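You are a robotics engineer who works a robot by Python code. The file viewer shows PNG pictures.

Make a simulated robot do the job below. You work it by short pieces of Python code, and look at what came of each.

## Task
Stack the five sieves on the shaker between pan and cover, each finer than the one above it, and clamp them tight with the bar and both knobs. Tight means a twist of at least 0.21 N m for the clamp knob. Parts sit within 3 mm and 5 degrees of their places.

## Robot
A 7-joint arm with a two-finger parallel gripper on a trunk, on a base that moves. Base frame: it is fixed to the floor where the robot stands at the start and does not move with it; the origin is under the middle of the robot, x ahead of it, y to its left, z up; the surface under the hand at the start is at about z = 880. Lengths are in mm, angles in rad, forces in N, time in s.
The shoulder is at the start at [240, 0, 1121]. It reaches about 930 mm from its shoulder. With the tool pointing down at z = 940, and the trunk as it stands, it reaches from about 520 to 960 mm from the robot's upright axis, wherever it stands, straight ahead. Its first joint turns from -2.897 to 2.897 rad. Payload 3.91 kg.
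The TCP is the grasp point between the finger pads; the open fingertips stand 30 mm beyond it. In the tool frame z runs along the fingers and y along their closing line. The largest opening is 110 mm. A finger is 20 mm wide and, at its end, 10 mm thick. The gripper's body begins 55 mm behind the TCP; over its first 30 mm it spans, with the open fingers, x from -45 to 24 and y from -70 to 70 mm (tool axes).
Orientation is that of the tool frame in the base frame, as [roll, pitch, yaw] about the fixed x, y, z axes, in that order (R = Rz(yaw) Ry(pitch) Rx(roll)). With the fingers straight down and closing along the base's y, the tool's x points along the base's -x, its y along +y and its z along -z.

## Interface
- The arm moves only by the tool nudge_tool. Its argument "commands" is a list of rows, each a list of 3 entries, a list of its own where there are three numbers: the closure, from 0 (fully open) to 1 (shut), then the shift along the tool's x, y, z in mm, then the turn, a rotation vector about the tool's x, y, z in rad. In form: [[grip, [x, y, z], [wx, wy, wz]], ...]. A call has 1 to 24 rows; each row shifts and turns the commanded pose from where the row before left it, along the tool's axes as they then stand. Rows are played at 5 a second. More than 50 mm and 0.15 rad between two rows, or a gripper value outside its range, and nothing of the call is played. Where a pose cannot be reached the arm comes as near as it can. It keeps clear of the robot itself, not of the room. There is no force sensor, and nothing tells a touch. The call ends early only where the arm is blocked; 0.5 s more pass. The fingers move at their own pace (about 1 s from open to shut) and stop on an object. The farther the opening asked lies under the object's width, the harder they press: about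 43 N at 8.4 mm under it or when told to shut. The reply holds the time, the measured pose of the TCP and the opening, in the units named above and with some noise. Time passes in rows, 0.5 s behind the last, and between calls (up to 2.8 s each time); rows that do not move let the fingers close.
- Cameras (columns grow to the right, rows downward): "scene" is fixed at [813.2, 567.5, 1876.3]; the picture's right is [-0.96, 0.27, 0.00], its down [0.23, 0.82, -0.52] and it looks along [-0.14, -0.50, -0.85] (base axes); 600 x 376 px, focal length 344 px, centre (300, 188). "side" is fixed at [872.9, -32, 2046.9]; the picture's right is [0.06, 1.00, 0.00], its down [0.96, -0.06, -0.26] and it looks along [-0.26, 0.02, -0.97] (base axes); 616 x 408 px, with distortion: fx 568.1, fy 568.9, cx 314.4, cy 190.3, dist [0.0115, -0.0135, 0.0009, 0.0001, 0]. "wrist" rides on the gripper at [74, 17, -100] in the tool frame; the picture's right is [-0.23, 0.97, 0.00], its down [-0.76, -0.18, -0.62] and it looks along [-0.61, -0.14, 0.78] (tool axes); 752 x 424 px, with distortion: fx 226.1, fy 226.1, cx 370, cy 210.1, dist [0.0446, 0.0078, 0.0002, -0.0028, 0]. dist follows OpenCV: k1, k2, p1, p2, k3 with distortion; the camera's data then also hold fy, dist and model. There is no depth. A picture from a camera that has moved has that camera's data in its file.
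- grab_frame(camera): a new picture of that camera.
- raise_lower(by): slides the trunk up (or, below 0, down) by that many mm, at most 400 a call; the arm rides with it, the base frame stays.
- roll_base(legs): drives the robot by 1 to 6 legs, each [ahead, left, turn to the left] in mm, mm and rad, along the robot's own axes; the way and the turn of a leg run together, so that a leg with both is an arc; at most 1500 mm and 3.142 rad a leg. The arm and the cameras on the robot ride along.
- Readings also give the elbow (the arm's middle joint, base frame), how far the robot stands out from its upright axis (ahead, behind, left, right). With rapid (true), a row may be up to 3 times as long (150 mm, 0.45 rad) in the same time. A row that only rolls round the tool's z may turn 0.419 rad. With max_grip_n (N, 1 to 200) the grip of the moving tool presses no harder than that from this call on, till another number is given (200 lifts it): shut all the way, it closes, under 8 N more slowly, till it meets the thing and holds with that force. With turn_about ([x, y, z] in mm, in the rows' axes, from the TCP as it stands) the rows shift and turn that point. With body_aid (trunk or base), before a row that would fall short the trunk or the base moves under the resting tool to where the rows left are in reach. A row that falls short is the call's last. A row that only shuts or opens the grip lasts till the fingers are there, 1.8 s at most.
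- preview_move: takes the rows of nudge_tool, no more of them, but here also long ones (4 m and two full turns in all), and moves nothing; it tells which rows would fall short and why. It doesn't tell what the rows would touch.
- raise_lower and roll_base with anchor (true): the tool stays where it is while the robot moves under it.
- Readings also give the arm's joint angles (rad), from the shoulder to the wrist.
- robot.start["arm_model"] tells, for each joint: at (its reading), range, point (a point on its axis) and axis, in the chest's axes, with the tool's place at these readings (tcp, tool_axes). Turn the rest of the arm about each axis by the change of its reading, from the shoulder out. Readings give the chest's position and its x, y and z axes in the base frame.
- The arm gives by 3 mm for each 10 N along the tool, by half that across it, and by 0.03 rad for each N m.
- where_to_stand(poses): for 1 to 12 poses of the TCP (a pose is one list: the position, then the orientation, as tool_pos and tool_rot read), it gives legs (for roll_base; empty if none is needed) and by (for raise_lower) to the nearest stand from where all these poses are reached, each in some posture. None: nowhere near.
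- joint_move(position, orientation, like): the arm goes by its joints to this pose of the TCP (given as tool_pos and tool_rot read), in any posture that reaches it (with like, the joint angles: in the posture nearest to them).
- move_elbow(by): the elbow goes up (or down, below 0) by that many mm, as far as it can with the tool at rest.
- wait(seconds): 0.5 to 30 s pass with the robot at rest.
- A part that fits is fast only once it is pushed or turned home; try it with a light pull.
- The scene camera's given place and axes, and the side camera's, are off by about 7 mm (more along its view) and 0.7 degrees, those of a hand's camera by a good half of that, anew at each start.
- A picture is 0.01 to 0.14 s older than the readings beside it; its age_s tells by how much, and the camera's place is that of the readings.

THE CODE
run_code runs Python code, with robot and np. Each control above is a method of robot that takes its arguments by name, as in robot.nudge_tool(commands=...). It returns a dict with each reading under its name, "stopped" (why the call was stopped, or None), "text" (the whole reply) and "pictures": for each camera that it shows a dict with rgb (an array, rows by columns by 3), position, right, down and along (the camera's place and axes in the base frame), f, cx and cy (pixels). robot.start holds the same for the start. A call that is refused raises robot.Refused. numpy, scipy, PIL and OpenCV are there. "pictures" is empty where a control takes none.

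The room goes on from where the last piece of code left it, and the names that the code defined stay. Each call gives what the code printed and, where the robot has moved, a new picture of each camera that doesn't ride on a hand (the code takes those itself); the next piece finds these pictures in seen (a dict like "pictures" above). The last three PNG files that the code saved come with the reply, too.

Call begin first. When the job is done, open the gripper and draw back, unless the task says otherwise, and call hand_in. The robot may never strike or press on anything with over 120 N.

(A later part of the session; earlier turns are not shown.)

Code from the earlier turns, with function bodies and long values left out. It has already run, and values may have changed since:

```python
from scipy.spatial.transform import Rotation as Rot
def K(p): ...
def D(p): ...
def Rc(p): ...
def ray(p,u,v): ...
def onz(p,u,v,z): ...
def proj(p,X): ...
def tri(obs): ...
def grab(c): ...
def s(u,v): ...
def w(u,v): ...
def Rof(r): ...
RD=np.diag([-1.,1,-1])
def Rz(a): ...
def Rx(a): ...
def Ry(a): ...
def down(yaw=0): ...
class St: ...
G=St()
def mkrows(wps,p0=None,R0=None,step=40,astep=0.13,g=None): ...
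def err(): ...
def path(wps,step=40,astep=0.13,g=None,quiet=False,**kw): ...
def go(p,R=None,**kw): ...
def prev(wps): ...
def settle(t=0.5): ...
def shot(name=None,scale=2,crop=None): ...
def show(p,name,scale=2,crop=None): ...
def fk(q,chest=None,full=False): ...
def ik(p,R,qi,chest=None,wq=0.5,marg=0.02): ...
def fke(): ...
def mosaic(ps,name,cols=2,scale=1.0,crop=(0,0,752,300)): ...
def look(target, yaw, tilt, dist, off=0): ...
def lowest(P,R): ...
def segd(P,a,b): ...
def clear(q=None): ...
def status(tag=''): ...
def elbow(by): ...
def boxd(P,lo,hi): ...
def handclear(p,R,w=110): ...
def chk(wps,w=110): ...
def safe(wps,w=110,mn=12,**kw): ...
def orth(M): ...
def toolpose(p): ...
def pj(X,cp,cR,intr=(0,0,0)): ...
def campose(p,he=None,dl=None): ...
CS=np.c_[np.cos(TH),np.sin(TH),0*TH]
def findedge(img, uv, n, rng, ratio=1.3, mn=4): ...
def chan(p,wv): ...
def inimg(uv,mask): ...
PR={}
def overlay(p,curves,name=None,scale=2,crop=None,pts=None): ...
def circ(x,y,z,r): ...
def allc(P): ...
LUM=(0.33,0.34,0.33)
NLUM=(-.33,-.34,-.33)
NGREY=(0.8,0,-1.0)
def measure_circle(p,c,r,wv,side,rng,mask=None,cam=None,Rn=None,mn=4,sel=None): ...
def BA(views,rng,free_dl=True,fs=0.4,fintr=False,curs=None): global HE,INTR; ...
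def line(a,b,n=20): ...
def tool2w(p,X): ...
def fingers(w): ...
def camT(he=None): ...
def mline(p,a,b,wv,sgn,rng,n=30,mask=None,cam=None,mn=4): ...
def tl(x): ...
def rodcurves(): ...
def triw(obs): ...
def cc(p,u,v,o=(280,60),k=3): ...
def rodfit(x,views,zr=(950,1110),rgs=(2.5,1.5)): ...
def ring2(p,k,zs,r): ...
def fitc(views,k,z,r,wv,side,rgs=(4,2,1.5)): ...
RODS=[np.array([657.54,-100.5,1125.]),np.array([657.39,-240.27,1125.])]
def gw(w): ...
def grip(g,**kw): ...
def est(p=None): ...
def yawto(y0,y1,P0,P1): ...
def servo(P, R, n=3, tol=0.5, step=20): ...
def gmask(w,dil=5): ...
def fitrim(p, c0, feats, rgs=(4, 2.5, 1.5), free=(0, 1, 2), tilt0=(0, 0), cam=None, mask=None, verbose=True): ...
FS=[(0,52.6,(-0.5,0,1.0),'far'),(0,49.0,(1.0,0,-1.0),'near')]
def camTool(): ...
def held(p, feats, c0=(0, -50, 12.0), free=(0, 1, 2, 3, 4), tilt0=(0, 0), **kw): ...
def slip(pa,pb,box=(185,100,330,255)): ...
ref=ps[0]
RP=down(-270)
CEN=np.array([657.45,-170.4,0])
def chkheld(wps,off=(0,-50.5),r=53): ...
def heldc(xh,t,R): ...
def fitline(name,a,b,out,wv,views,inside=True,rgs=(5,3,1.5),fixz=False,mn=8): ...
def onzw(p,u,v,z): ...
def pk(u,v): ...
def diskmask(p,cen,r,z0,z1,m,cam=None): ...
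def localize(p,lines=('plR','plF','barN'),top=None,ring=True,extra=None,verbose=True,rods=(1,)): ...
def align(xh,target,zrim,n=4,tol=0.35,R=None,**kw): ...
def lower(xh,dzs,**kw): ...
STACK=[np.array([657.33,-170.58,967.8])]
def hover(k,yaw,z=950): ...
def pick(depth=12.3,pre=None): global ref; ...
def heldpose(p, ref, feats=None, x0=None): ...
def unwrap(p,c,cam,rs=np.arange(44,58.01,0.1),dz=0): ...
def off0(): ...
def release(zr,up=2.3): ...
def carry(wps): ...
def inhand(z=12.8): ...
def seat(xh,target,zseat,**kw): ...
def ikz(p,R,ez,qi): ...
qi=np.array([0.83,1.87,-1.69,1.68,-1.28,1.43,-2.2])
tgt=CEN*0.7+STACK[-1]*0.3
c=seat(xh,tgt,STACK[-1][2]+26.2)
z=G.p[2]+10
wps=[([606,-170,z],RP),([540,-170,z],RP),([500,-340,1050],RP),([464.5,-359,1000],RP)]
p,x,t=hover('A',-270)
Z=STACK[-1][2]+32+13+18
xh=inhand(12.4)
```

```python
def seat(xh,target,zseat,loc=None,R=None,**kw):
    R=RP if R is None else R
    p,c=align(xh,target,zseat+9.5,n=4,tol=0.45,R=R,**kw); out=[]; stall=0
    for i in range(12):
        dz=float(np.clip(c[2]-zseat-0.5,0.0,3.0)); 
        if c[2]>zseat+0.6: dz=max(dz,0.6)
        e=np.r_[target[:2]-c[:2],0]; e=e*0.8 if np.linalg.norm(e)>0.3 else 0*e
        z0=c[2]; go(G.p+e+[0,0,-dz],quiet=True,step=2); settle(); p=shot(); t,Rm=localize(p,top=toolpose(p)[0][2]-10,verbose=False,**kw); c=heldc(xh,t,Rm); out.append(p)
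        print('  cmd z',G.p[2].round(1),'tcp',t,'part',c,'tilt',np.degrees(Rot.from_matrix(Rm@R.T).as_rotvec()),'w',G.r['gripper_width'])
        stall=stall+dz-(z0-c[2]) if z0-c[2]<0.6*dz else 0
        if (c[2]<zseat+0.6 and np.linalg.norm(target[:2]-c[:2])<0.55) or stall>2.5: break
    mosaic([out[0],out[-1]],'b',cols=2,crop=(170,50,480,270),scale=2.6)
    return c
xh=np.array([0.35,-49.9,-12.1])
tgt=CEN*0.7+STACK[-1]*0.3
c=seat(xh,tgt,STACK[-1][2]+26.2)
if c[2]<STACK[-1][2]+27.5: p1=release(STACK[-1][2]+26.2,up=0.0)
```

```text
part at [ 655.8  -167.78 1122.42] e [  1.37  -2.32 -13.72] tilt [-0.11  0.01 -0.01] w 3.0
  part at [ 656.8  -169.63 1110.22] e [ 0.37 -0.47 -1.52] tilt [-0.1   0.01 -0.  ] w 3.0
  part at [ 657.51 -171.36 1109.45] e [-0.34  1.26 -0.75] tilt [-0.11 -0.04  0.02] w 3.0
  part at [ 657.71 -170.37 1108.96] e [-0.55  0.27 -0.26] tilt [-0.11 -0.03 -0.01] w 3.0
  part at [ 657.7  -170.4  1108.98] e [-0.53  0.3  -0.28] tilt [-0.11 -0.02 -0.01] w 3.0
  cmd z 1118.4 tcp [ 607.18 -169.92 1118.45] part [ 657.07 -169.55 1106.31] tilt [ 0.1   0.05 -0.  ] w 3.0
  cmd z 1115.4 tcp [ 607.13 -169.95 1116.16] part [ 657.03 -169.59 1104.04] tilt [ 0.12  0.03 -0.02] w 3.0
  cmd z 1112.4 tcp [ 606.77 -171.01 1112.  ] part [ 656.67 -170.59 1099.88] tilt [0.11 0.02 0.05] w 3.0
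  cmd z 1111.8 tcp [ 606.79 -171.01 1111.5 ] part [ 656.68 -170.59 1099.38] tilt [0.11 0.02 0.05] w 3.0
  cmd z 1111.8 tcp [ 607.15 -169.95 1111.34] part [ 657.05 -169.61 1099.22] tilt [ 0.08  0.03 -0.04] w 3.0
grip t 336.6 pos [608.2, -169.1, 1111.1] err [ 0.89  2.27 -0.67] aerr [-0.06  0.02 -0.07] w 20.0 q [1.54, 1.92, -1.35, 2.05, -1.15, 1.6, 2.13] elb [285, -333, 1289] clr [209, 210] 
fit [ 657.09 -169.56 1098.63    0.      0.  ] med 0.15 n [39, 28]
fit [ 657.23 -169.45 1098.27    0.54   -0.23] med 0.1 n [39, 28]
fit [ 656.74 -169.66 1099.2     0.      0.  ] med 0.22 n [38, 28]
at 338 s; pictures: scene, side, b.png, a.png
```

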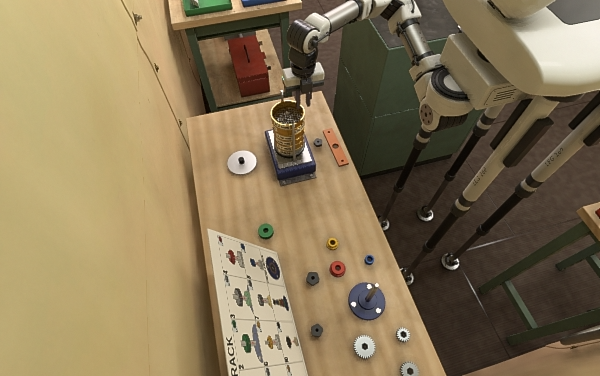

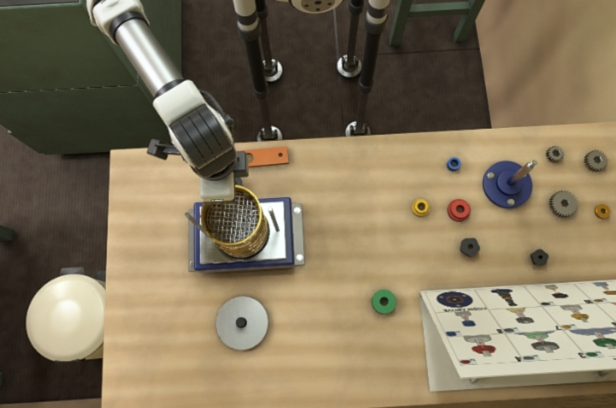

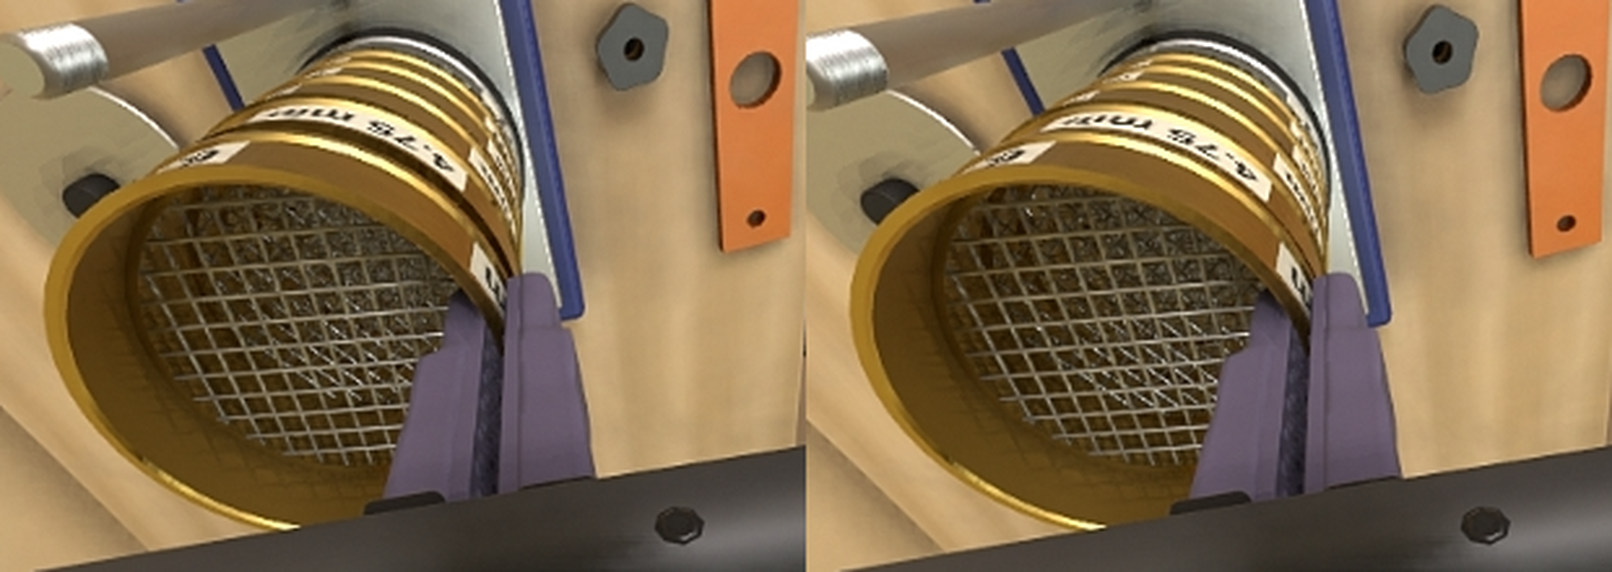

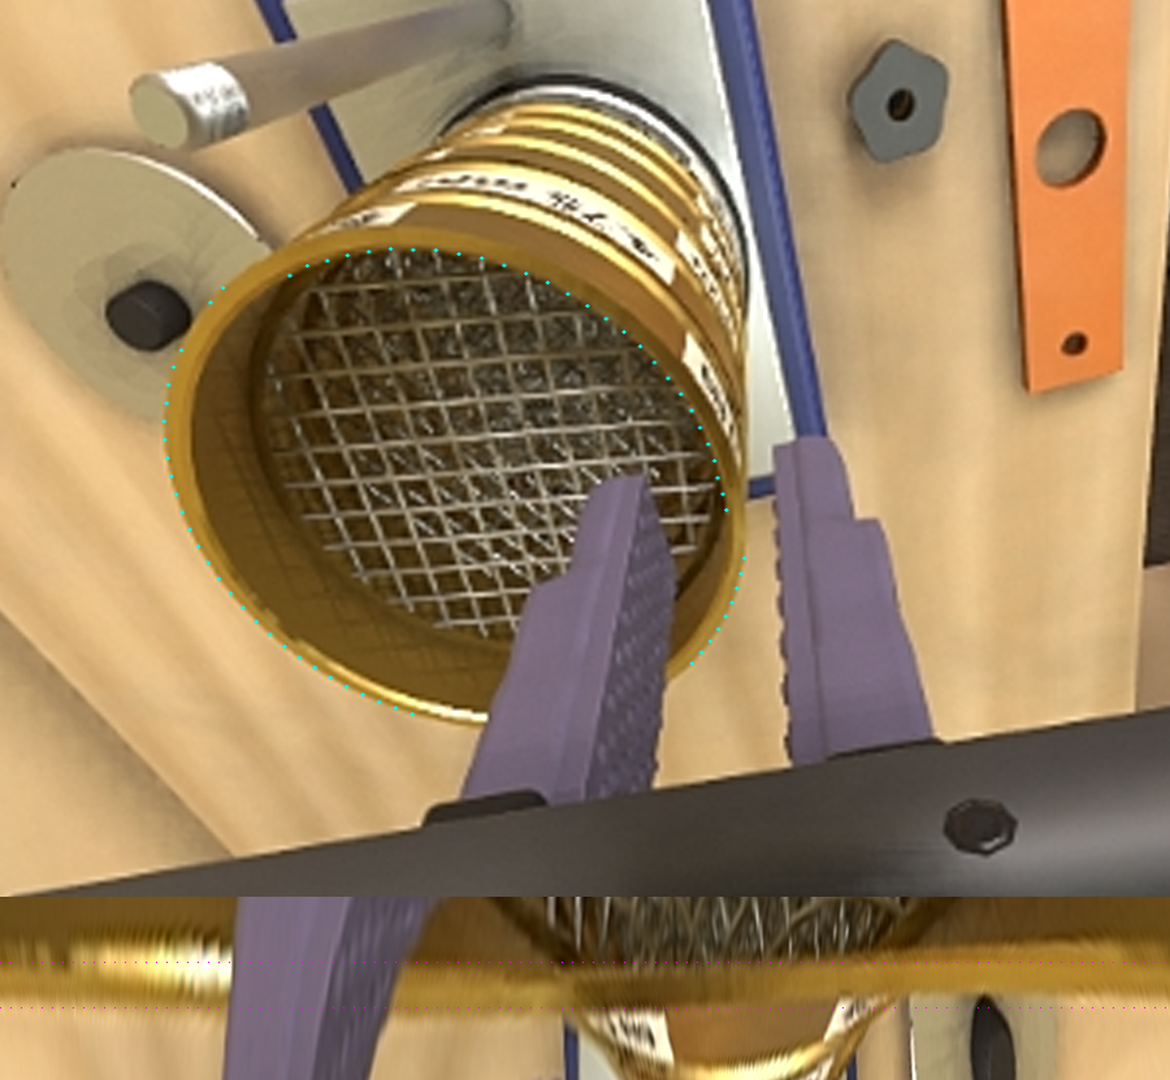

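```python
STACK[-1]=np.array([657.0,-169.6,1098.8])
def clear(q=None):
    q=G.r['joint angles'] if q is None else q
    p,R,pts=fk(q,full=True)
    return [round(min(segd(r-[0,0,dz],pts[3],pts[5]) for dz in(0,30,60))) for r in RODS]+[round(min(segd(x,pts[3],pts[5]) for x in circ(657,-170,1100,53)[::4]))]
for ez in(1240,1280,1300,1320): print(ez,clear(ikz(np.array([831,-182,919.]),down(-60),ez,qi)))
RC=down(-75); Pc=np.array([PR['covx'],PR['covy'],0])
safe([([607,-170,1185],RP),([700,-175,1185],down(-170)),(Pc+[0,0,1170],RC)],w=45,g=gw(45)); elbow(100)
safe([(Pc+[0,0,1080],RC)],w=45); elbow(100)
safe([(Pc+[0,0,1020],RC)],w=45); elbow(100)
assert min(clear())>125
safe([(Pc+[0,0,975],RC)],w=45); elbow(100)
safe([(Pc+[0,0,950],RC)],w=45); elbow(100); settle(); p=shot()
overlay(p,[circ(PR['covx'],PR['covy'],PR['covz'],PR['covr']),circ(PR['covx'],PR['covy'],904,9.5)[::4],circ(PR['covx'],PR['covy'],887,9.5)[::4]],'a',4,(220,40,520,270))
```

```text
1240 [122, 63, 64]
1280 [121, 86, 75]
1300 [119, 100, 80]
1320 [116, 118, 86]
 t 345.1 pos [832.1, -181.1, 1168.6] err [ 0.91  0.71 -1.4 ] aerr [-0.14 -0.13  0.25] w 45.0 q [0.86, 1.84, -1.37, 1.08, -1.42, 1.87, -1.57] elb [494, -241, 1263] clr [217, 183, 194] 
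elbow t 346.3 pos [831.4, -181.0, 1168.5] err [ 0.21  0.81 -1.5 ] aerr [-0.06  0.01  0.2 ] w 45.0 q [0.83, 2.16, -1.92, 1.08, -0.9, 1.58, -1.69] elb [470, -201, 1347] clr [253, 241, 257] 
 t 347.4 pos [831.5, -182.2, 1077.4] err [ 0.31 -0.39 -2.6 ] aerr [-0.06  0.01  0.2 ] w 45.0 q [0.92, 1.92, -1.74, 1.22, -1.18, 1.54, -1.56] elb [475, -248, 1278] clr [191, 157, 180] 
elbow t 348.5 pos [831.2, -182.2, 1076.1] err [ 0.01 -0.39 -3.9 ] aerr [-0.06  0.01  0.2 ] w 45.0 q [0.81, 2.16, -2.15, 1.23, -0.8, 1.33, -1.7] elb [476, -207, 1345] clr [204, 191, 200] 
 t 349.2 pos [830.8, -182.5, 1016.8] err [-0.39 -0.69 -3.2 ] aerr [-0.06  0.01  0.2 ] w 45.0 q [0.86, 2.0, -2.02, 1.27, -1.01, 1.31, -1.6] elb [483, -231, 1294] clr [165, 136, 145] 
elbow t 350.1 pos [830.9, -182.3, 1017.1] err [-0.29 -0.49 -2.9 ] aerr [-0.06  0.01  0.2 ] w 45.0 q [0.77, 2.13, -2.28, 1.27, -0.76, 1.19, -1.71] elb [486, -203, 1333] clr [170, 155, 154] 
 t 351.0 pos [830.7, -181.6, 973.6] err [-0.49  0.21 -1.4 ] aerr [-0.06  0.01  0.2 ] w 45.0 q [0.8, 2.03, -2.2, 1.29, -0.9, 1.17, -1.64] elb [491, -219, 1298] clr [144, 116, 115] 
elbow t 351.9 pos [830.9, -181.4, 973.7] err [-0.29  0.41 -1.3 ] aerr [-0.06  0.01  0.2 ] w 45.0 q [0.65, 2.15, -2.52, 1.29, -0.6, 1.04, -1.79] elb [502, -176, 1335] clr [145, 137, 123] 
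 t 352.6 pos [832.4, -182.4, 949.0] err [ 1.21 -0.59 -1.  ] aerr [-0.06  0.01  0.2 ] w 45.0 q [0.68, 2.09, -2.47, 1.28, -0.69, 1.03, -1.74] elb [507, -188, 1311] clr [132, 117, 102] 
elbow t 353.2 pos [832.5, -182.2, 949.0] err [ 1.31 -0.39 -1.  ] aerr [-0.06  0.01  0.2 ] w 45.0 q [0.64, 2.12, -2.55, 1.28, -0.6, 1.0, -1.79] elb [512, -176, 1320] clr [132, 123, 105]
at 354 s; pictures: scene, side, a.png
```

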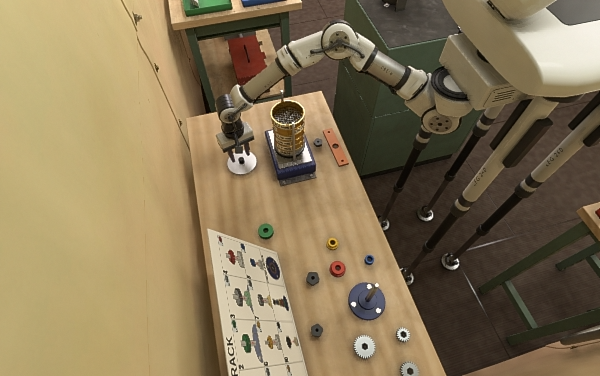

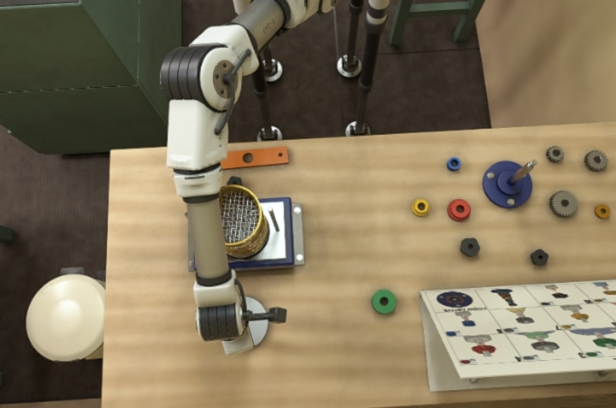

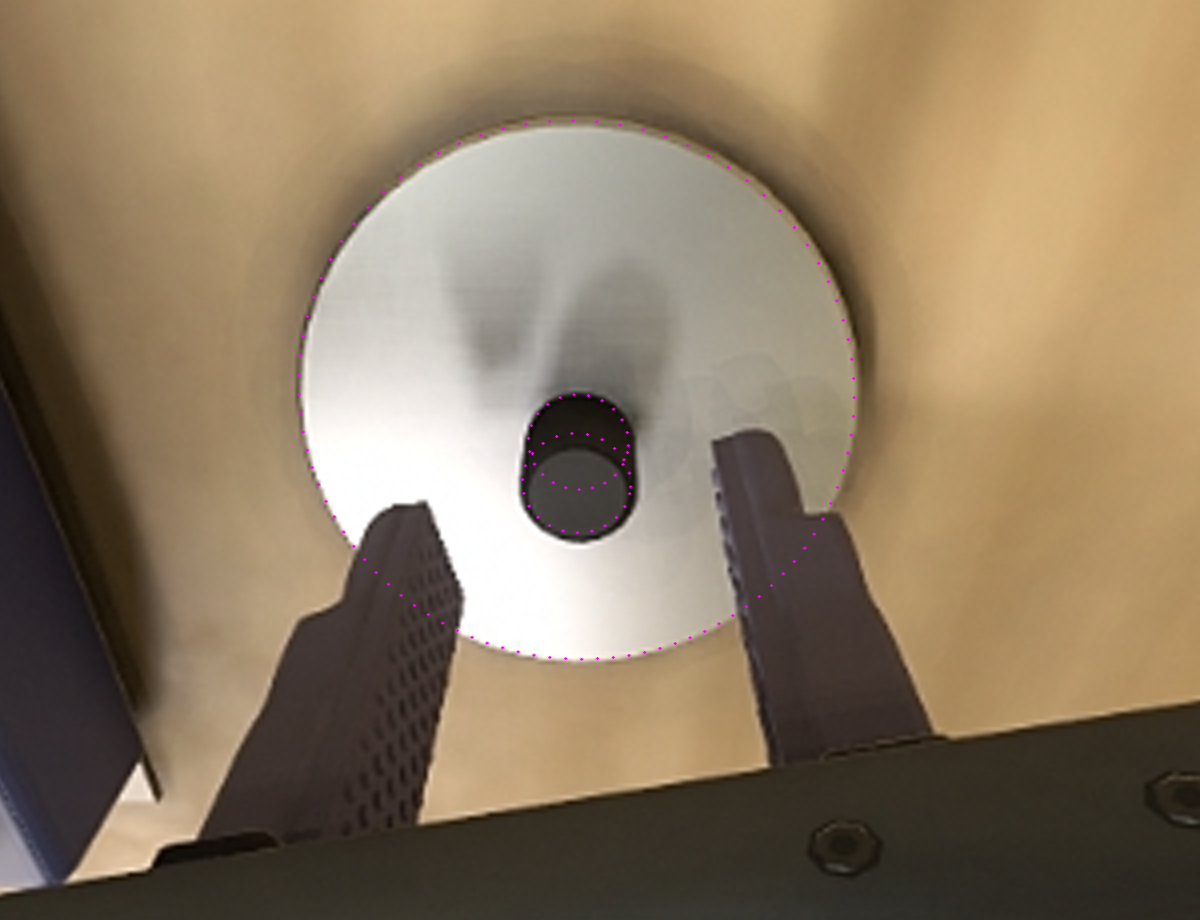

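```python
FC=[(0,10.3,LUM,'near'),(19.5,10.0,LUM,'far'),(0,51.6,NGREY,'far'),(-3,51.6,NLUM,'near')]
def heldcov(p,z,free=(0,1,2),feats=None,**kw): return held(p,feats or FC[:3],c0=(0,0,z),free=free,**kw)
h=heldcov(p,62,rgs=(3,2,1.5))
e=RD@h[:3]-[0,0,33.0]; print(e)
go(G.p+G.R@e,step=10); settle(); p=shot(); h=heldcov(p,33); e=RD@h[:3]-[0,0,33.0]
if np.linalg.norm(e)>0.7:
    assert np.linalg.norm(e)<4
    go(G.p+G.R@e); settle(); p=shot(); h=heldcov(p,33)
pre=p
grip(1.0); settle(1.0); ref=shot(); heldcov(ref,33)
for dz in(4,8,15):
    go(G.p+[0,0,dz],step=5); p=shot(); h=heldcov(p,33)
heldcov(p,33,free=range(5)); heldcov(pre,33,free=range(5))
mosaic([overlay(q,[],scale=3,crop=(240,60,500,270),pts=q['pts']) for q in(pre,p)],'a',crop=(0,0,780,630))
```

```text
fit [ -0.23  -0.27 -61.57   0.     0.  ] med 0.13 n [38, 47, 41]
[ 0.23 -0.27 28.57]
 t 354.8 pos [829.5, -180.4, 918.7] err [-1.37  1.26 -2.73] aerr [-0.06  0.01  0.2 ] w 44.9 q [0.66, 2.05, -2.5, 1.29, -0.69, 0.98, -1.74] elb [517, -190, 1299] clr [118, 102, 81] 
fit [  2.08   1.48 -33.51   0.     0.  ] med 0.18 n [37, 46, 39]
 t 355.8 pos [832.6, -182.2, 919.5] err [-0.23  1.08 -1.42] aerr [-0.06  0.01  0.2 ] w 45.1 q [0.67, 2.04, -2.48, 1.27, -0.72, 1.0, -1.73] elb [514, -190, 1300] clr [119, 99, 81] 
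fit [  0.28  -1.23 -33.27   0.     0.  ] med 0.19 n [39, 47, 41]
grip t 357.2 pos [832.4, -182.3, 919.6] err [-0.43  0.98 -1.32] aerr [-0.06  0.01  0.2 ] w 19.6 q [0.67, 2.04, -2.48, 1.27, -0.72, 1.0, -1.73] elb [512, -190, 1299] clr [119, 99, 81] 
fit [  0.24   0.07 -33.13   0.     0.  ] med 0.12 n [24, 16, 38]
 t 358.9 pos [833.3, -183.0, 923.9] err [ 0.47  0.28 -1.02] aerr [-0.06  0.01  0.2 ] w 19.6 q [0.69, 2.03, -2.44, 1.27, -0.74, 1.02, -1.72] elb [512, -194, 1294] clr [121, 99, 82] 
fit [  0.26   0.05 -33.16   0.     0.  ] med 0.12 n [24, 16, 37]
 t 359.7 pos [833.2, -181.6, 931.9] err [ 0.37  1.68 -1.02] aerr [-0.06  0.01  0.2 ] w 19.6 q [0.72, 2.02, -2.38, 1.27, -0.8, 1.05, -1.69] elb [509, -201, 1293] clr [125, 100, 88] 
fit [  0.26   0.04 -33.19   0.     0.  ] med 0.12 n [24, 16, 38]
 t 360.7 pos [832.8, -181.1, 948.1] err [-0.03  2.18  0.18] aerr [-0.06  0.01  0.2 ] w 19.6 q [0.77, 2.0, -2.27, 1.28, -0.88, 1.12, -1.65] elb [500, -212, 1292] clr [132, 103, 96] 
fit [  0.24   0.03 -33.21   0.     0.  ] med 0.13 n [24, 16, 37]
fit [  0.22   0.1  -33.3   -0.34  -0.42] med 0.18 n [24, 16, 38]
fit [  0.42  -1.33 -33.59  -0.65  -0.39] med 0.14 n [39, 47, 41]
at 361 s; pictures: scene, side, a.png
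```

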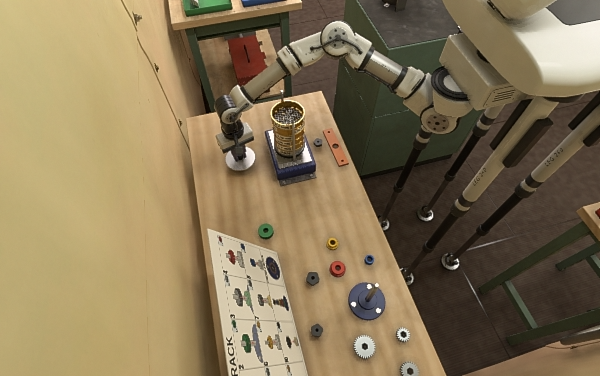

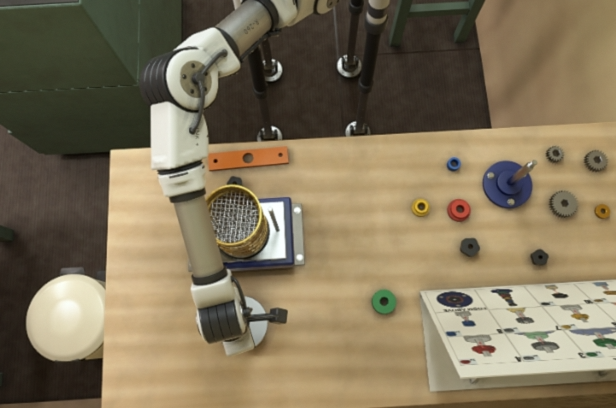

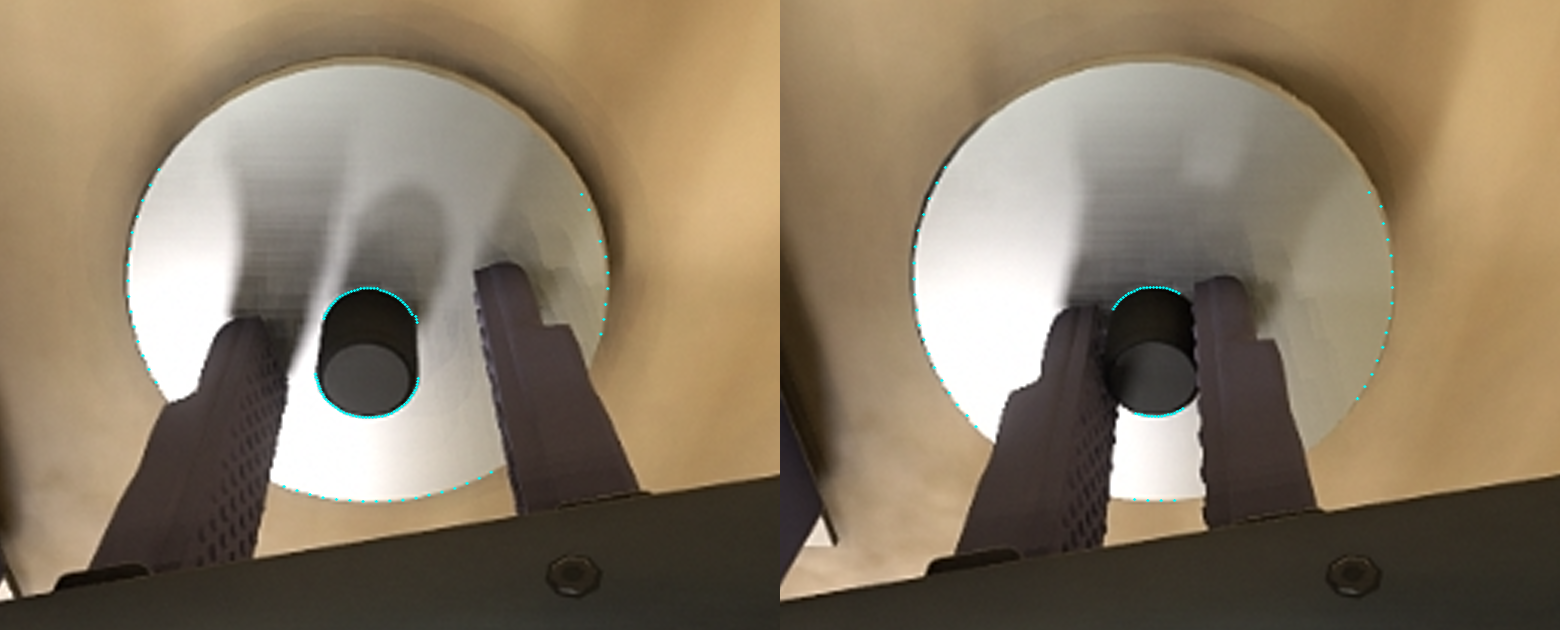

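```python
safe([(Pc+[0,0,1060],RC)],w=20,step=20); safe([(Pc+[0,0,1190],RC)],w=20,step=20)
RK=down(-300)
safe([([740,-175,1190],down(-190)),([657,-170,1190],RK)],w=20,step=20,astep=0.1)
safe([([657,-170,1165],RK)],w=20,step=10); settle(); p=shot(); h=heldcov(p,33); pts=p['pts']
t,Rm=localize(p,top=1135); print(t)
overlay(p,[circ(*RODS[0],3.5)[::8],circ(*RODS[1],3.5)[::8]],'a',2.5,(100,0,700,300),pts=np.vstack([pts,p['pts']]))
```

```text
t 362.2 pos [832.0, -179.5, 1058.0] err [ 0.81  2.31 -2.  ] aerr [-0.01  0.02  0.2 ] w 19.6 q [0.91, 1.94, -1.81, 1.24, -1.14, 1.48, -1.56] elb [475, -245, 1283] clr [182, 150, 170] 
 t 364.0 pos [832.1, -179.4, 1190.3] err [0.91 2.41 0.3 ] aerr [-0.01  0.02  0.2 ] w 19.6 q [0.85, 2.05, -1.66, 1.03, -1.12, 1.73, -1.64] elb [482, -218, 1318] clr [250, 231, 243] 
 t 373.2 pos [657.7, -167.2, 1189.3] err [ 0.7  2.8 -0.7] aerr [-0.1  -0.05 -0.09] w 19.6 q [1.37, 1.98, -1.27, 1.78, -1.1, 1.76, 2.61] elb [340, -313, 1312] clr [275, 264, 274] 
 t 374.1 pos [657.0, -167.6, 1162.9] err [ 0.   2.4 -2.1] aerr [-0.08  0.09  0.02] w 19.6 q [1.38, 1.95, -1.3, 1.83, -1.13, 1.72, 2.62] elb [338, -319, 1301] clr [252, 243, 254] 
fit [  0.02   0.17 -33.38   0.     0.  ] med 0.12 n [24, 16, 39]
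  loc dl [ 1.15  0.53  0.2   0.08 -0.05  0.02] [('plR', 22, -0.05), ('plF', 4, 0.2), ('barN', 7, 0.06), ('ring', 10, -0.2), ('rod', 17, -0.16), ('rod', 29, -0.11)]
[ 656.58 -167.27 1163.54]
at 375 s; pictures: scene, side, a.png
```

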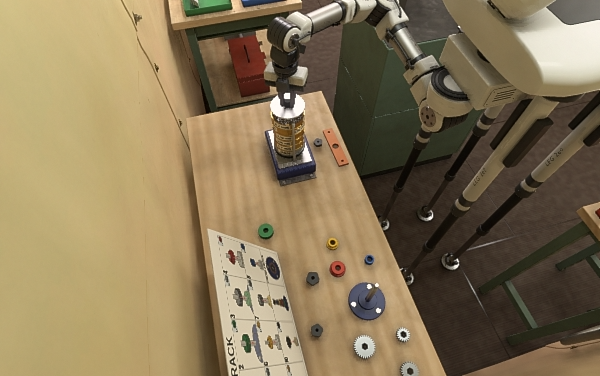

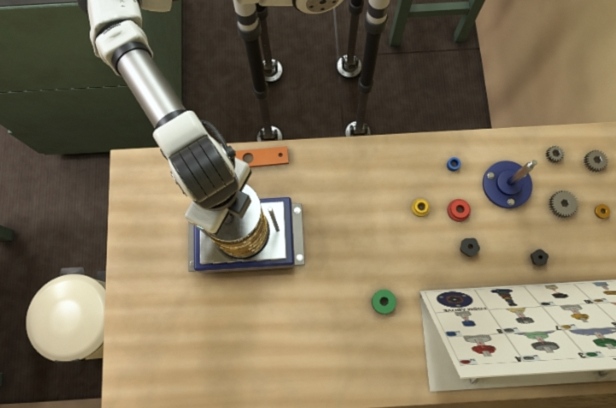

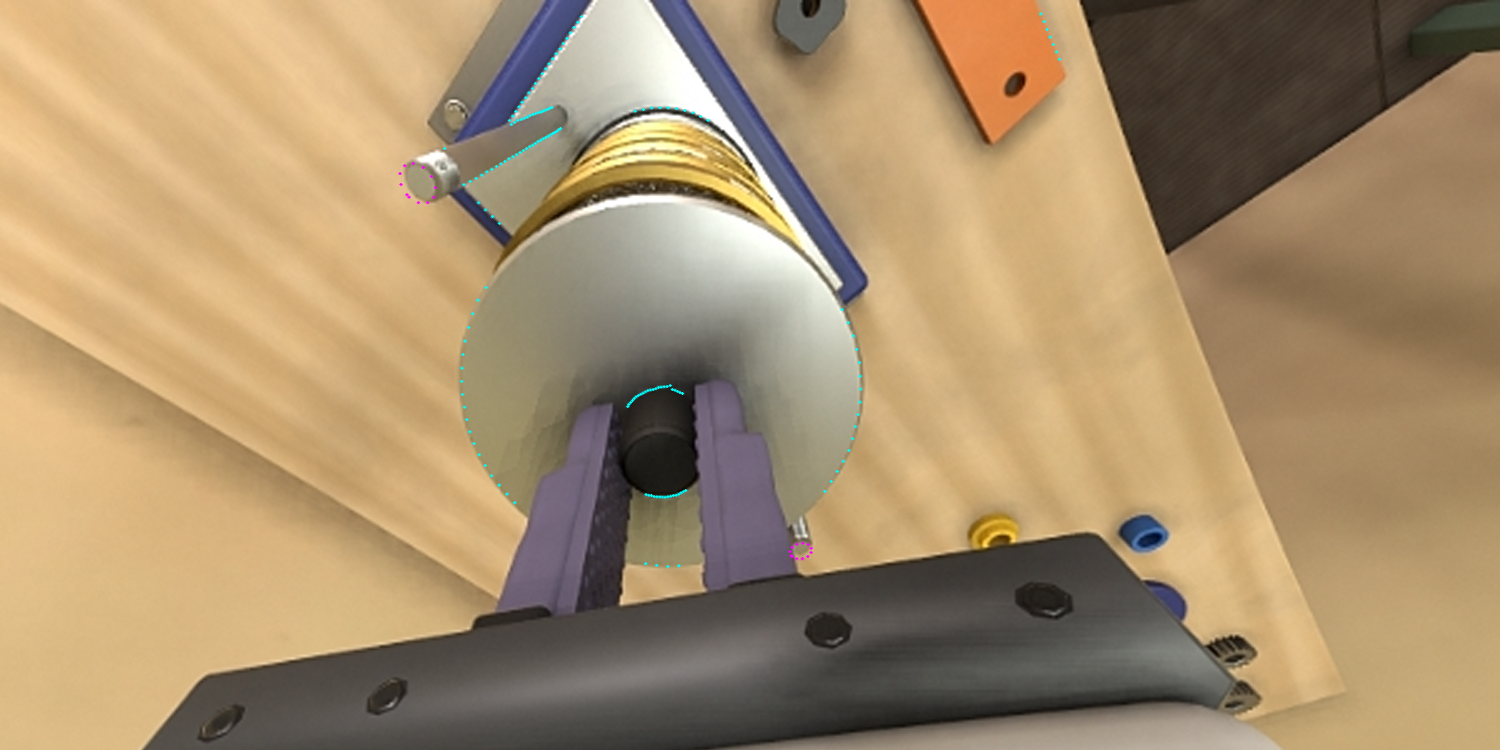

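```python
xh=np.array([0.15,0.1,-33.3]); tgt=CEN*0.7+STACK[-1]*0.3
c=seat(xh,tgt,1102.3,R=RK)
```

```text
part at [ 656.48 -167.01 1130.16] e [  0.83  -3.15 -18.36] tilt [ 0.04 -0.05 -0.06] w 19.6
  part at [ 657.56 -171.42 1113.24] e [-0.25  1.26 -1.44] tilt [ 0.03 -0.02 -0.05] w 19.6
  part at [ 656.6  -169.44 1112.46] e [ 0.72 -0.72 -0.66] tilt [ 0.09 -0.06 -0.03] w 19.6
  part at [ 658.56 -171.05 1112.37] e [-1.24  0.89 -0.57] tilt [ 0.08 -0.09 -0.02] w 19.6
  part at [ 656.86 -170.1  1110.53] e [ 0.45 -0.06  1.27] tilt [ 0.08 -0.01 -0.07] w 19.6
  cmd z 1143.1 tcp [ 658.12 -170.61 1141.58] part [ 658.08 -170.47 1108.28] tilt [-0.06  0.05  0.05] w 19.6
  cmd z 1140.1 tcp [ 657.1  -170.31 1139.27] part [ 657.07 -170.17 1105.97] tilt [-0.07  0.02  0.02] w 19.6
  cmd z 1137.1 tcp [ 657.3  -170.32 1136.53] part [ 657.26 -170.19 1103.23] tilt [-0.08  0.04  0.03] w 19.6
  cmd z 1136.5 tcp [ 657.28 -170.3  1135.94] part [ 657.25 -170.17 1102.64] tilt [-0.08  0.04  0.05] w 19.6
at 384 s; pictures: scene, side, b.png
```

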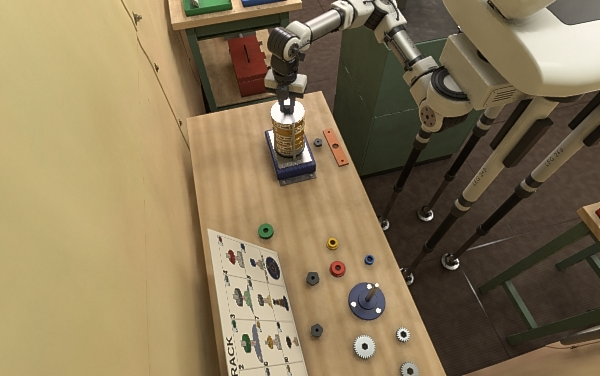

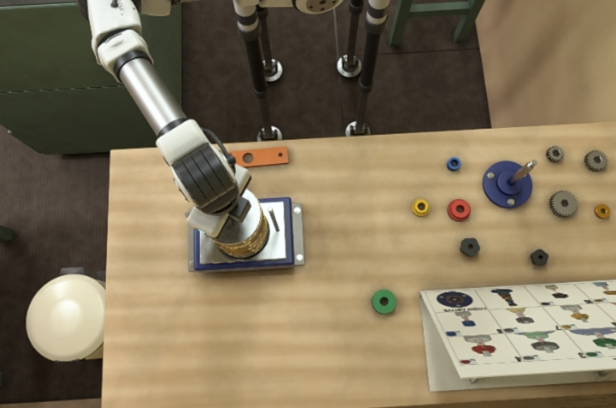

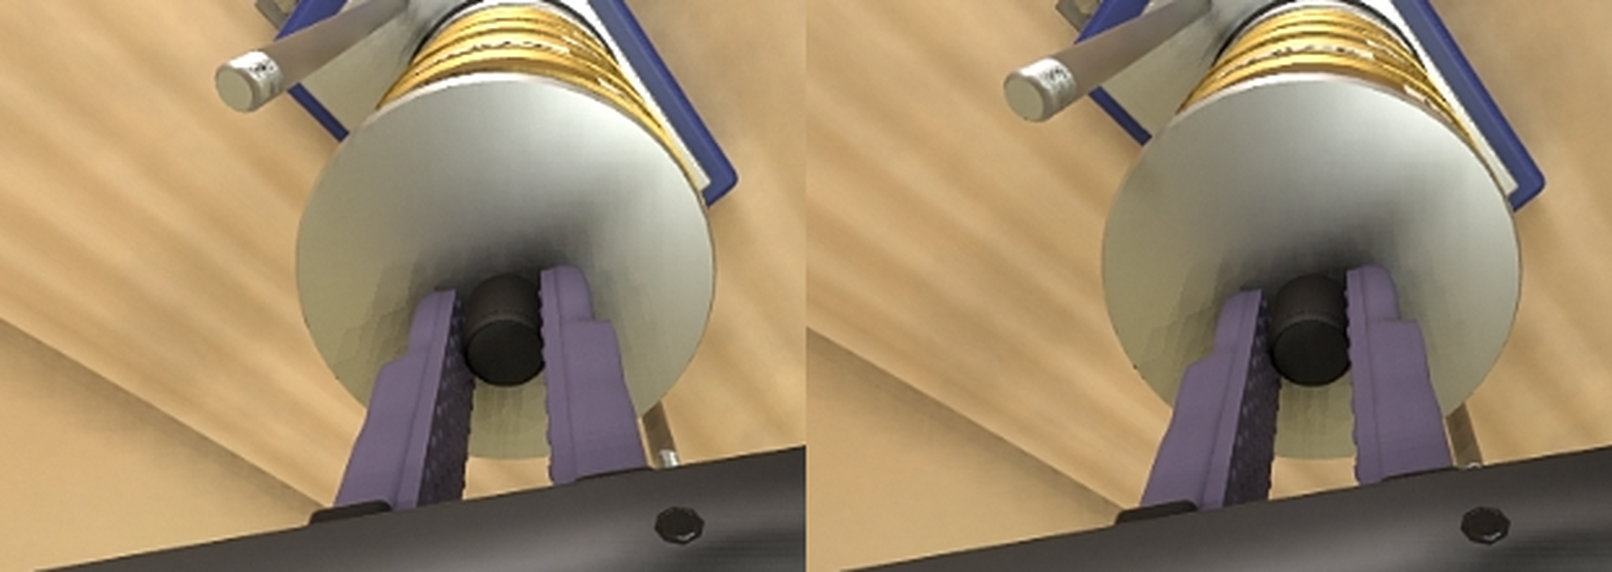

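```python
def step(dz,R,xh,e=(0,0),**kw):
    go(G.p+[e[0],e[1],-dz],quiet=True,step=2); settle(); p=shot(); t,Rm=localize(p,top=toolpose(p)[0][2]-10,verbose=False,**kw); c=heldc(xh,t,Rm)
    print('  cmd z',G.p[2].round(1),'tcp',t,'part',c,'tilt',np.degrees(Rot.from_matrix(Rm@R.T).as_rotvec()),'w',G.r['gripper_width']); return p,c
for i in range(4):
    p,c=step(1.0,RK,xh); heldcov(p,33.3)
```

```text
cmd z 1135.5 tcp [ 657.12 -170.53 1136.03] part [ 657.16 -170.25 1102.73] tilt [ 0.18 -0.08  0.02] w 19.6
fit [  0.07   0.17 -33.41   0.     0.  ] med 0.16 n [24, 16, 39]
  cmd z 1134.5 tcp [ 657.12 -170.52 1136.06] part [ 657.16 -170.24 1102.76] tilt [ 0.17 -0.08  0.02] w 19.6
fit [  0.05   0.17 -33.4    0.     0.  ] med 0.16 n [24, 16, 39]
  cmd z 1133.5 tcp [ 657.1  -170.51 1136.01] part [ 657.14 -170.24 1102.71] tilt [ 0.16 -0.09  0.01] w 19.6
fit [  0.09   0.19 -33.45   0.     0.  ] med 0.14 n [24, 16, 39]
  cmd z 1132.5 tcp [ 657.08 -170.5  1136.02] part [ 657.12 -170.23 1102.72] tilt [ 0.15 -0.09  0.02] w 19.6
fit [  0.06   0.19 -33.39   0.     0.  ] med 0.14 n [24, 16, 39]
at 388 s; pictures: scene, side
```

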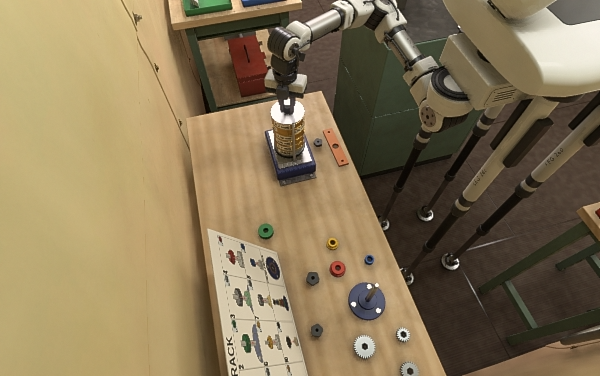

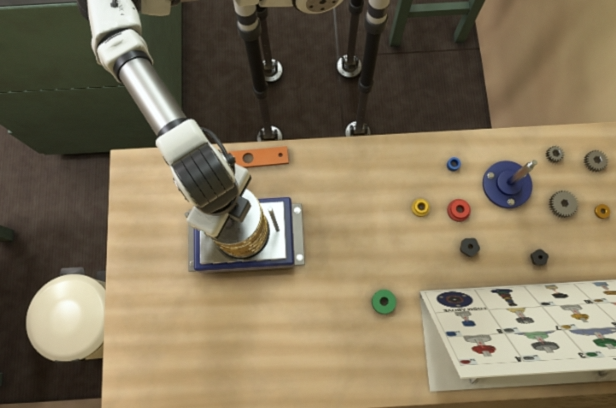

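```python
go(G.p+[0,0,2.5],quiet=True); grip(gw(45)); go(G.p+[0,0,50],step=12); settle(); pcv=shot(); localize(pcv,top=1106); fitrim(pcv,[657.2,-170.2,1102.7],FC[:3],rgs=(2,1.5))
safe([([560,-170,1185],down(-270))],w=45,g=gw(60)); safe([([520,-170,1100],down(-150)),([520,-170,1075],down(-10))],w=60)
Rv=down(-13)@Ry(-35)
safe([([520,-165,1050],Rv)],w=60); settle(); ps1=shot(); show(np.rot90(ps1['rgb'][0:290,200:540],2).copy(),'a',4)
```

```text
grip t 389.2 pos [657.1, -169.6, 1135.4] err [0.29 1.75 0.43] aerr [ 0.1  -0.16  0.02] w 44.5 q [1.39, 1.91, -1.34, 1.86, -1.18, 1.68, 2.63] elb [336, -324, 1285] clr [227, 218, 230] 
 t 390.6 pos [657.7, -168.3, 1184.5] err [ 0.89  3.05 -0.47] aerr [0.1  0.05 0.08] w 44.8 q [1.38, 1.97, -1.28, 1.78, -1.11, 1.75, 2.6] elb [336, -316, 1312] clr [272, 259, 270] 
  loc dl [-0.31 -1.03  0.05  0.06 -0.01 -0.  ] [('plR', 22, -0.12), ('plF', 6, 0.12), ('barN', 7, 0.06), ('ring', 9, -0.06), ('rod', 19, -0.08), ('rod', 30, -0.14)]
fit [ 657.46 -170.05 1101.87    0.      0.  ] med 0.1 n [38, 46, 44]
 t 392.6 pos [562.6, -170.5, 1184.1] err [ 2.6 -0.5 -0.9] aerr [ 0.17  0.09 -0.3 ] w 59.6 q [1.6, 1.87, -1.09, 2.06, -1.06, 1.82, 2.17] elb [258, -340, 1284] clr [290, 287, 287] 
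 t 400.5 pos [521.7, -167.3, 1075.2] err [1.7 2.7 0.2] aerr [ 0.02 -0.06 -0.06] w 59.6 q [1.73, 1.7, -1.25, 2.33, -1.25, 1.7, -2.32] elb [217, -357, 1218] clr [218, 219, 199] 
Traceback (most recent call last):
  File "code58", line 4, in <module>
    safe([([520,-165,1050],Rv)],w=60); settle(); ps1=shot(); show(np.rot90(ps1['rgb'][0:290,200:540],2).copy(),'a',4)
    ~~~~^^^^^^^^^^^^^^^^^^^^^^^^^^^^^
  File "code12", line 15, in safe
    if 'every row' not in t: raise RuntimeError(t)
                             ^^^^^^^^^^^^^^^^^^^^^
RuntimeError: would fall short: row 1 (row 1: joint 4 at its end (1 is at the shoulder); short by 10.0 mm and 0.244 rad; the last pose is in reach with the trunk moved by -150.0 mm; with body_aid the robot looks for a place from which the rows are in reach)
at 400 s; pictures: scene, side
```

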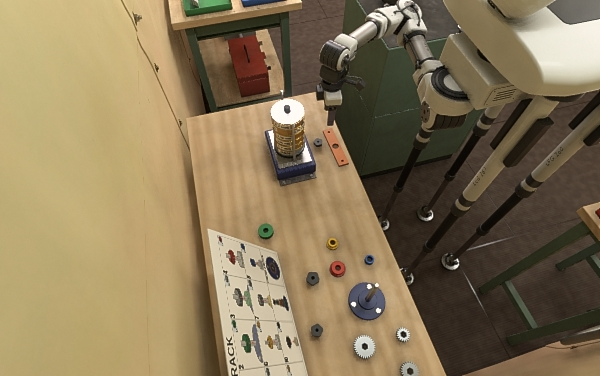

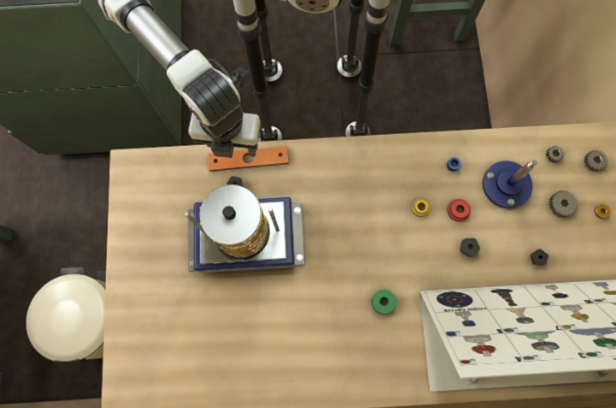

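```python
safe([([520,-250,1075],down(-150)),([540,-290,1075],down(-300))],w=60)
Rv=down(-300)@Ry(-40)
safe([([565,-272,1040],Rv)],w=60); settle(); ps1=shot(); show(np.rot90(ps1['rgb'][0:290,200:540],2).copy(),'a',4)
```

```text
t 409.4 pos [540.8, -289.0, 1075.3] err [0.8 1.  0.3] aerr [ 0.17 -0.06  0.14] w 59.6 q [1.85, 1.93, -1.44, 2.05, -1.2, 1.51, 2.31] elb [180, -333, 1288] clr [270, 200, 213] 
 t 411.0 pos [566.5, -270.0, 1040.0] err [1.5 2.  0. ] aerr [-0.08 -0.24  0.1 ] w 59.6 q [1.94, 1.52, -1.44, 1.94, -0.96, 1.36, 2.07] elb [144, -348, 1144] clr [331, 224, 233]
at 412 s; pictures: scene, side, a.png
```

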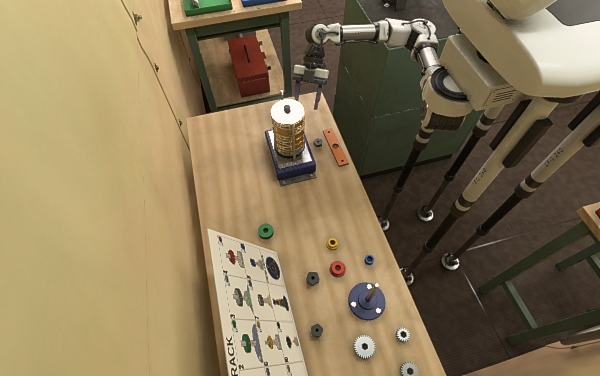

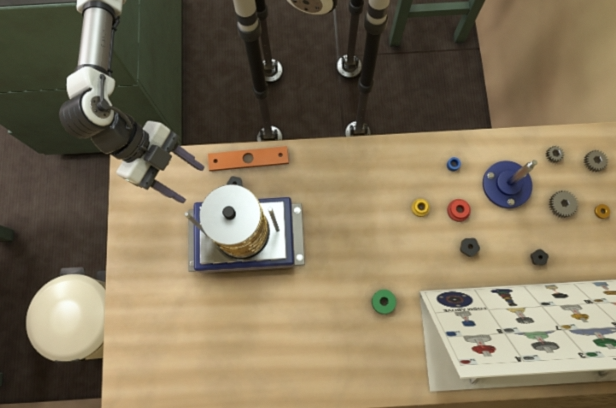

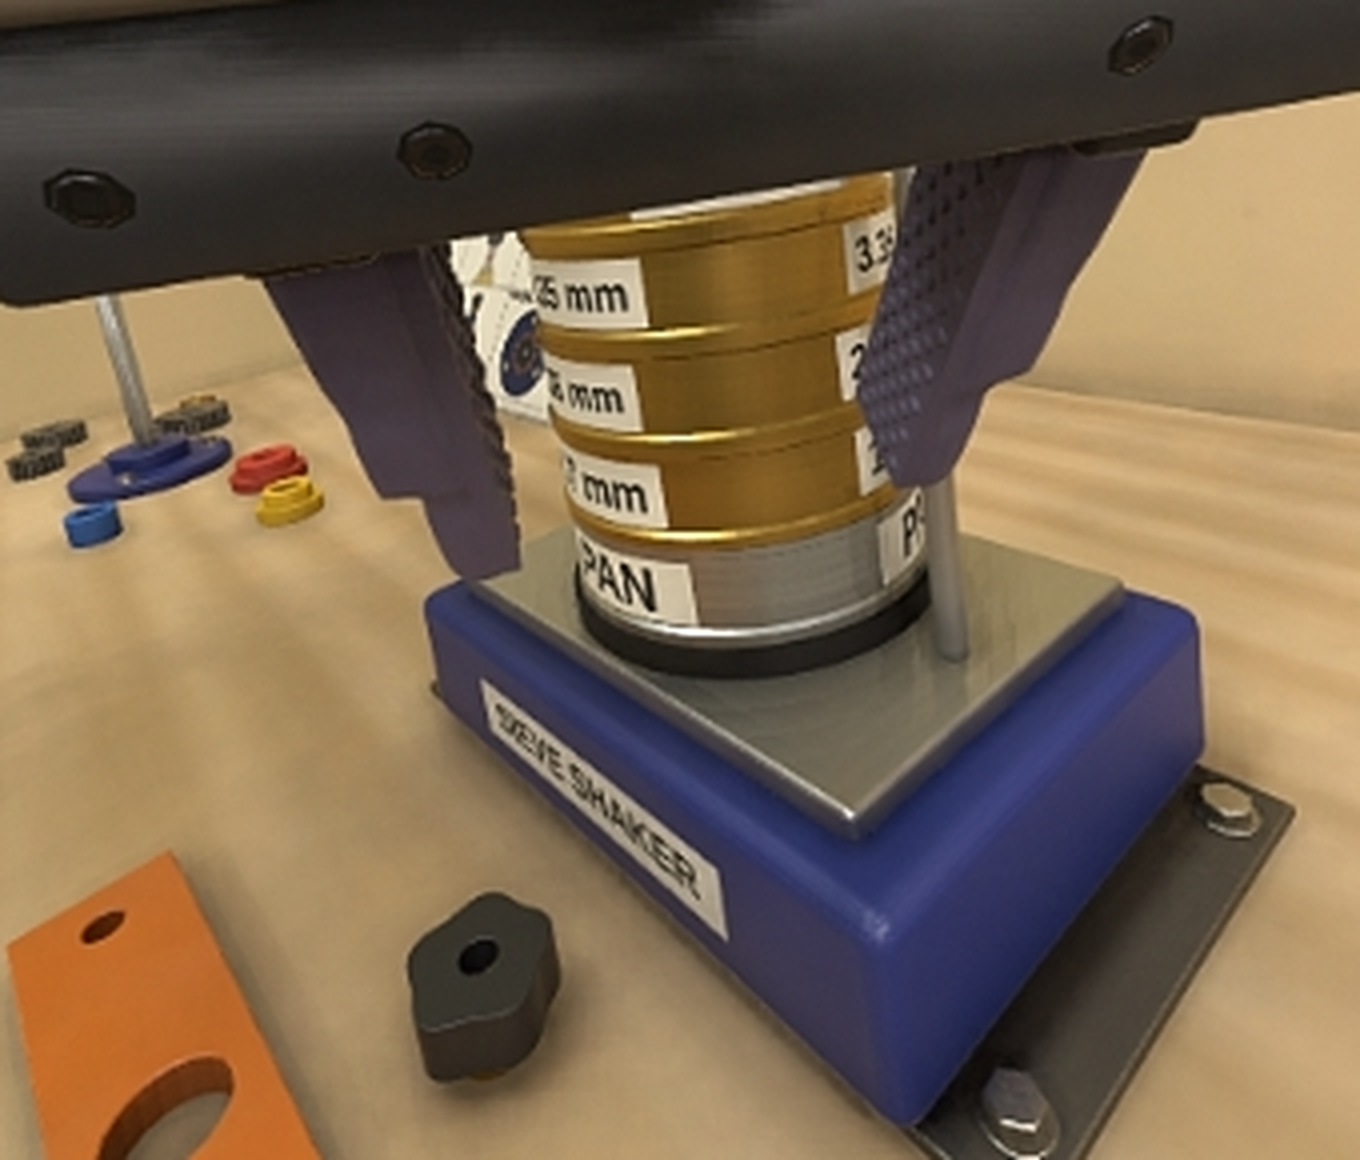

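```python
RB=down(-267.7); Pb=np.array([487.5,-160.5,0])
safe([([540,-290,1075],down(-300)),([500,-200,1020],down(-270))],w=60,g=gw(48))
safe([(Pb+[0,0,975],RB)],w=48); settle(); pb1=shot()
safe([(Pb+[0,0,940],RB)],w=48); p=servo(Pb+[0,0,940],RB,n=2); settle(); pb2=shot()
def barc(x):
    c=np.array(x[:3]); Rb=Rz(x[3]); u=Rb[:,1]; v=Rb[:,0]
    return [c+70*u+4.8*CS[::5],c-70*u+4.8*CS[::5],c+12*CS[::3],line(c-86*u+18*v,c+86*u+18*v,30),line(c-86*u-18*v,c+86*u-18*v,30)]
mosaic([overlay(q,barc([487.5,-160.5,887,2.3]),scale=3,crop=(240,0,540,270)) for q in(pb1,pb2)],'a',crop=(0,0,900,810))
```

```text
t 414.2 pos [499.9, -196.7, 1019.2] err [-0.1  3.3 -0.8] aerr [-0.23 -0.09 -0.01] w 47.7 q [1.87, 1.78, -1.43, 2.38, -1.33, 1.52, 2.09] elb [173, -348, 1235] clr [211, 193, 165] 
 t 415.0 pos [490.0, -159.8, 975.8] err [2.5 0.7 0.8] aerr [-0.23  0.02  0.04] w 47.7 q [1.82, 1.75, -1.54, 2.5, -1.44, 1.45, 2.2] elb [184, -352, 1221] clr [188, 197, 143] 
 t 416.1 pos [487.7, -158.7, 938.8] err [ 0.2  1.8 -1.2] aerr [-0.12  0.03  0.04] w 47.7 q [1.8, 1.71, -1.66, 2.5, -1.56, 1.4, 2.22] elb [188, -356, 1203] clr [180, 190, 125] 
  servo e [ 1.3  -1.83  0.56] a [0.23 0.01 0.01]
  servo e [-0.62  0.96  0.85] a [-0.24  0.1  -0.01]
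at 419 s; pictures: scene, side, a.png
```

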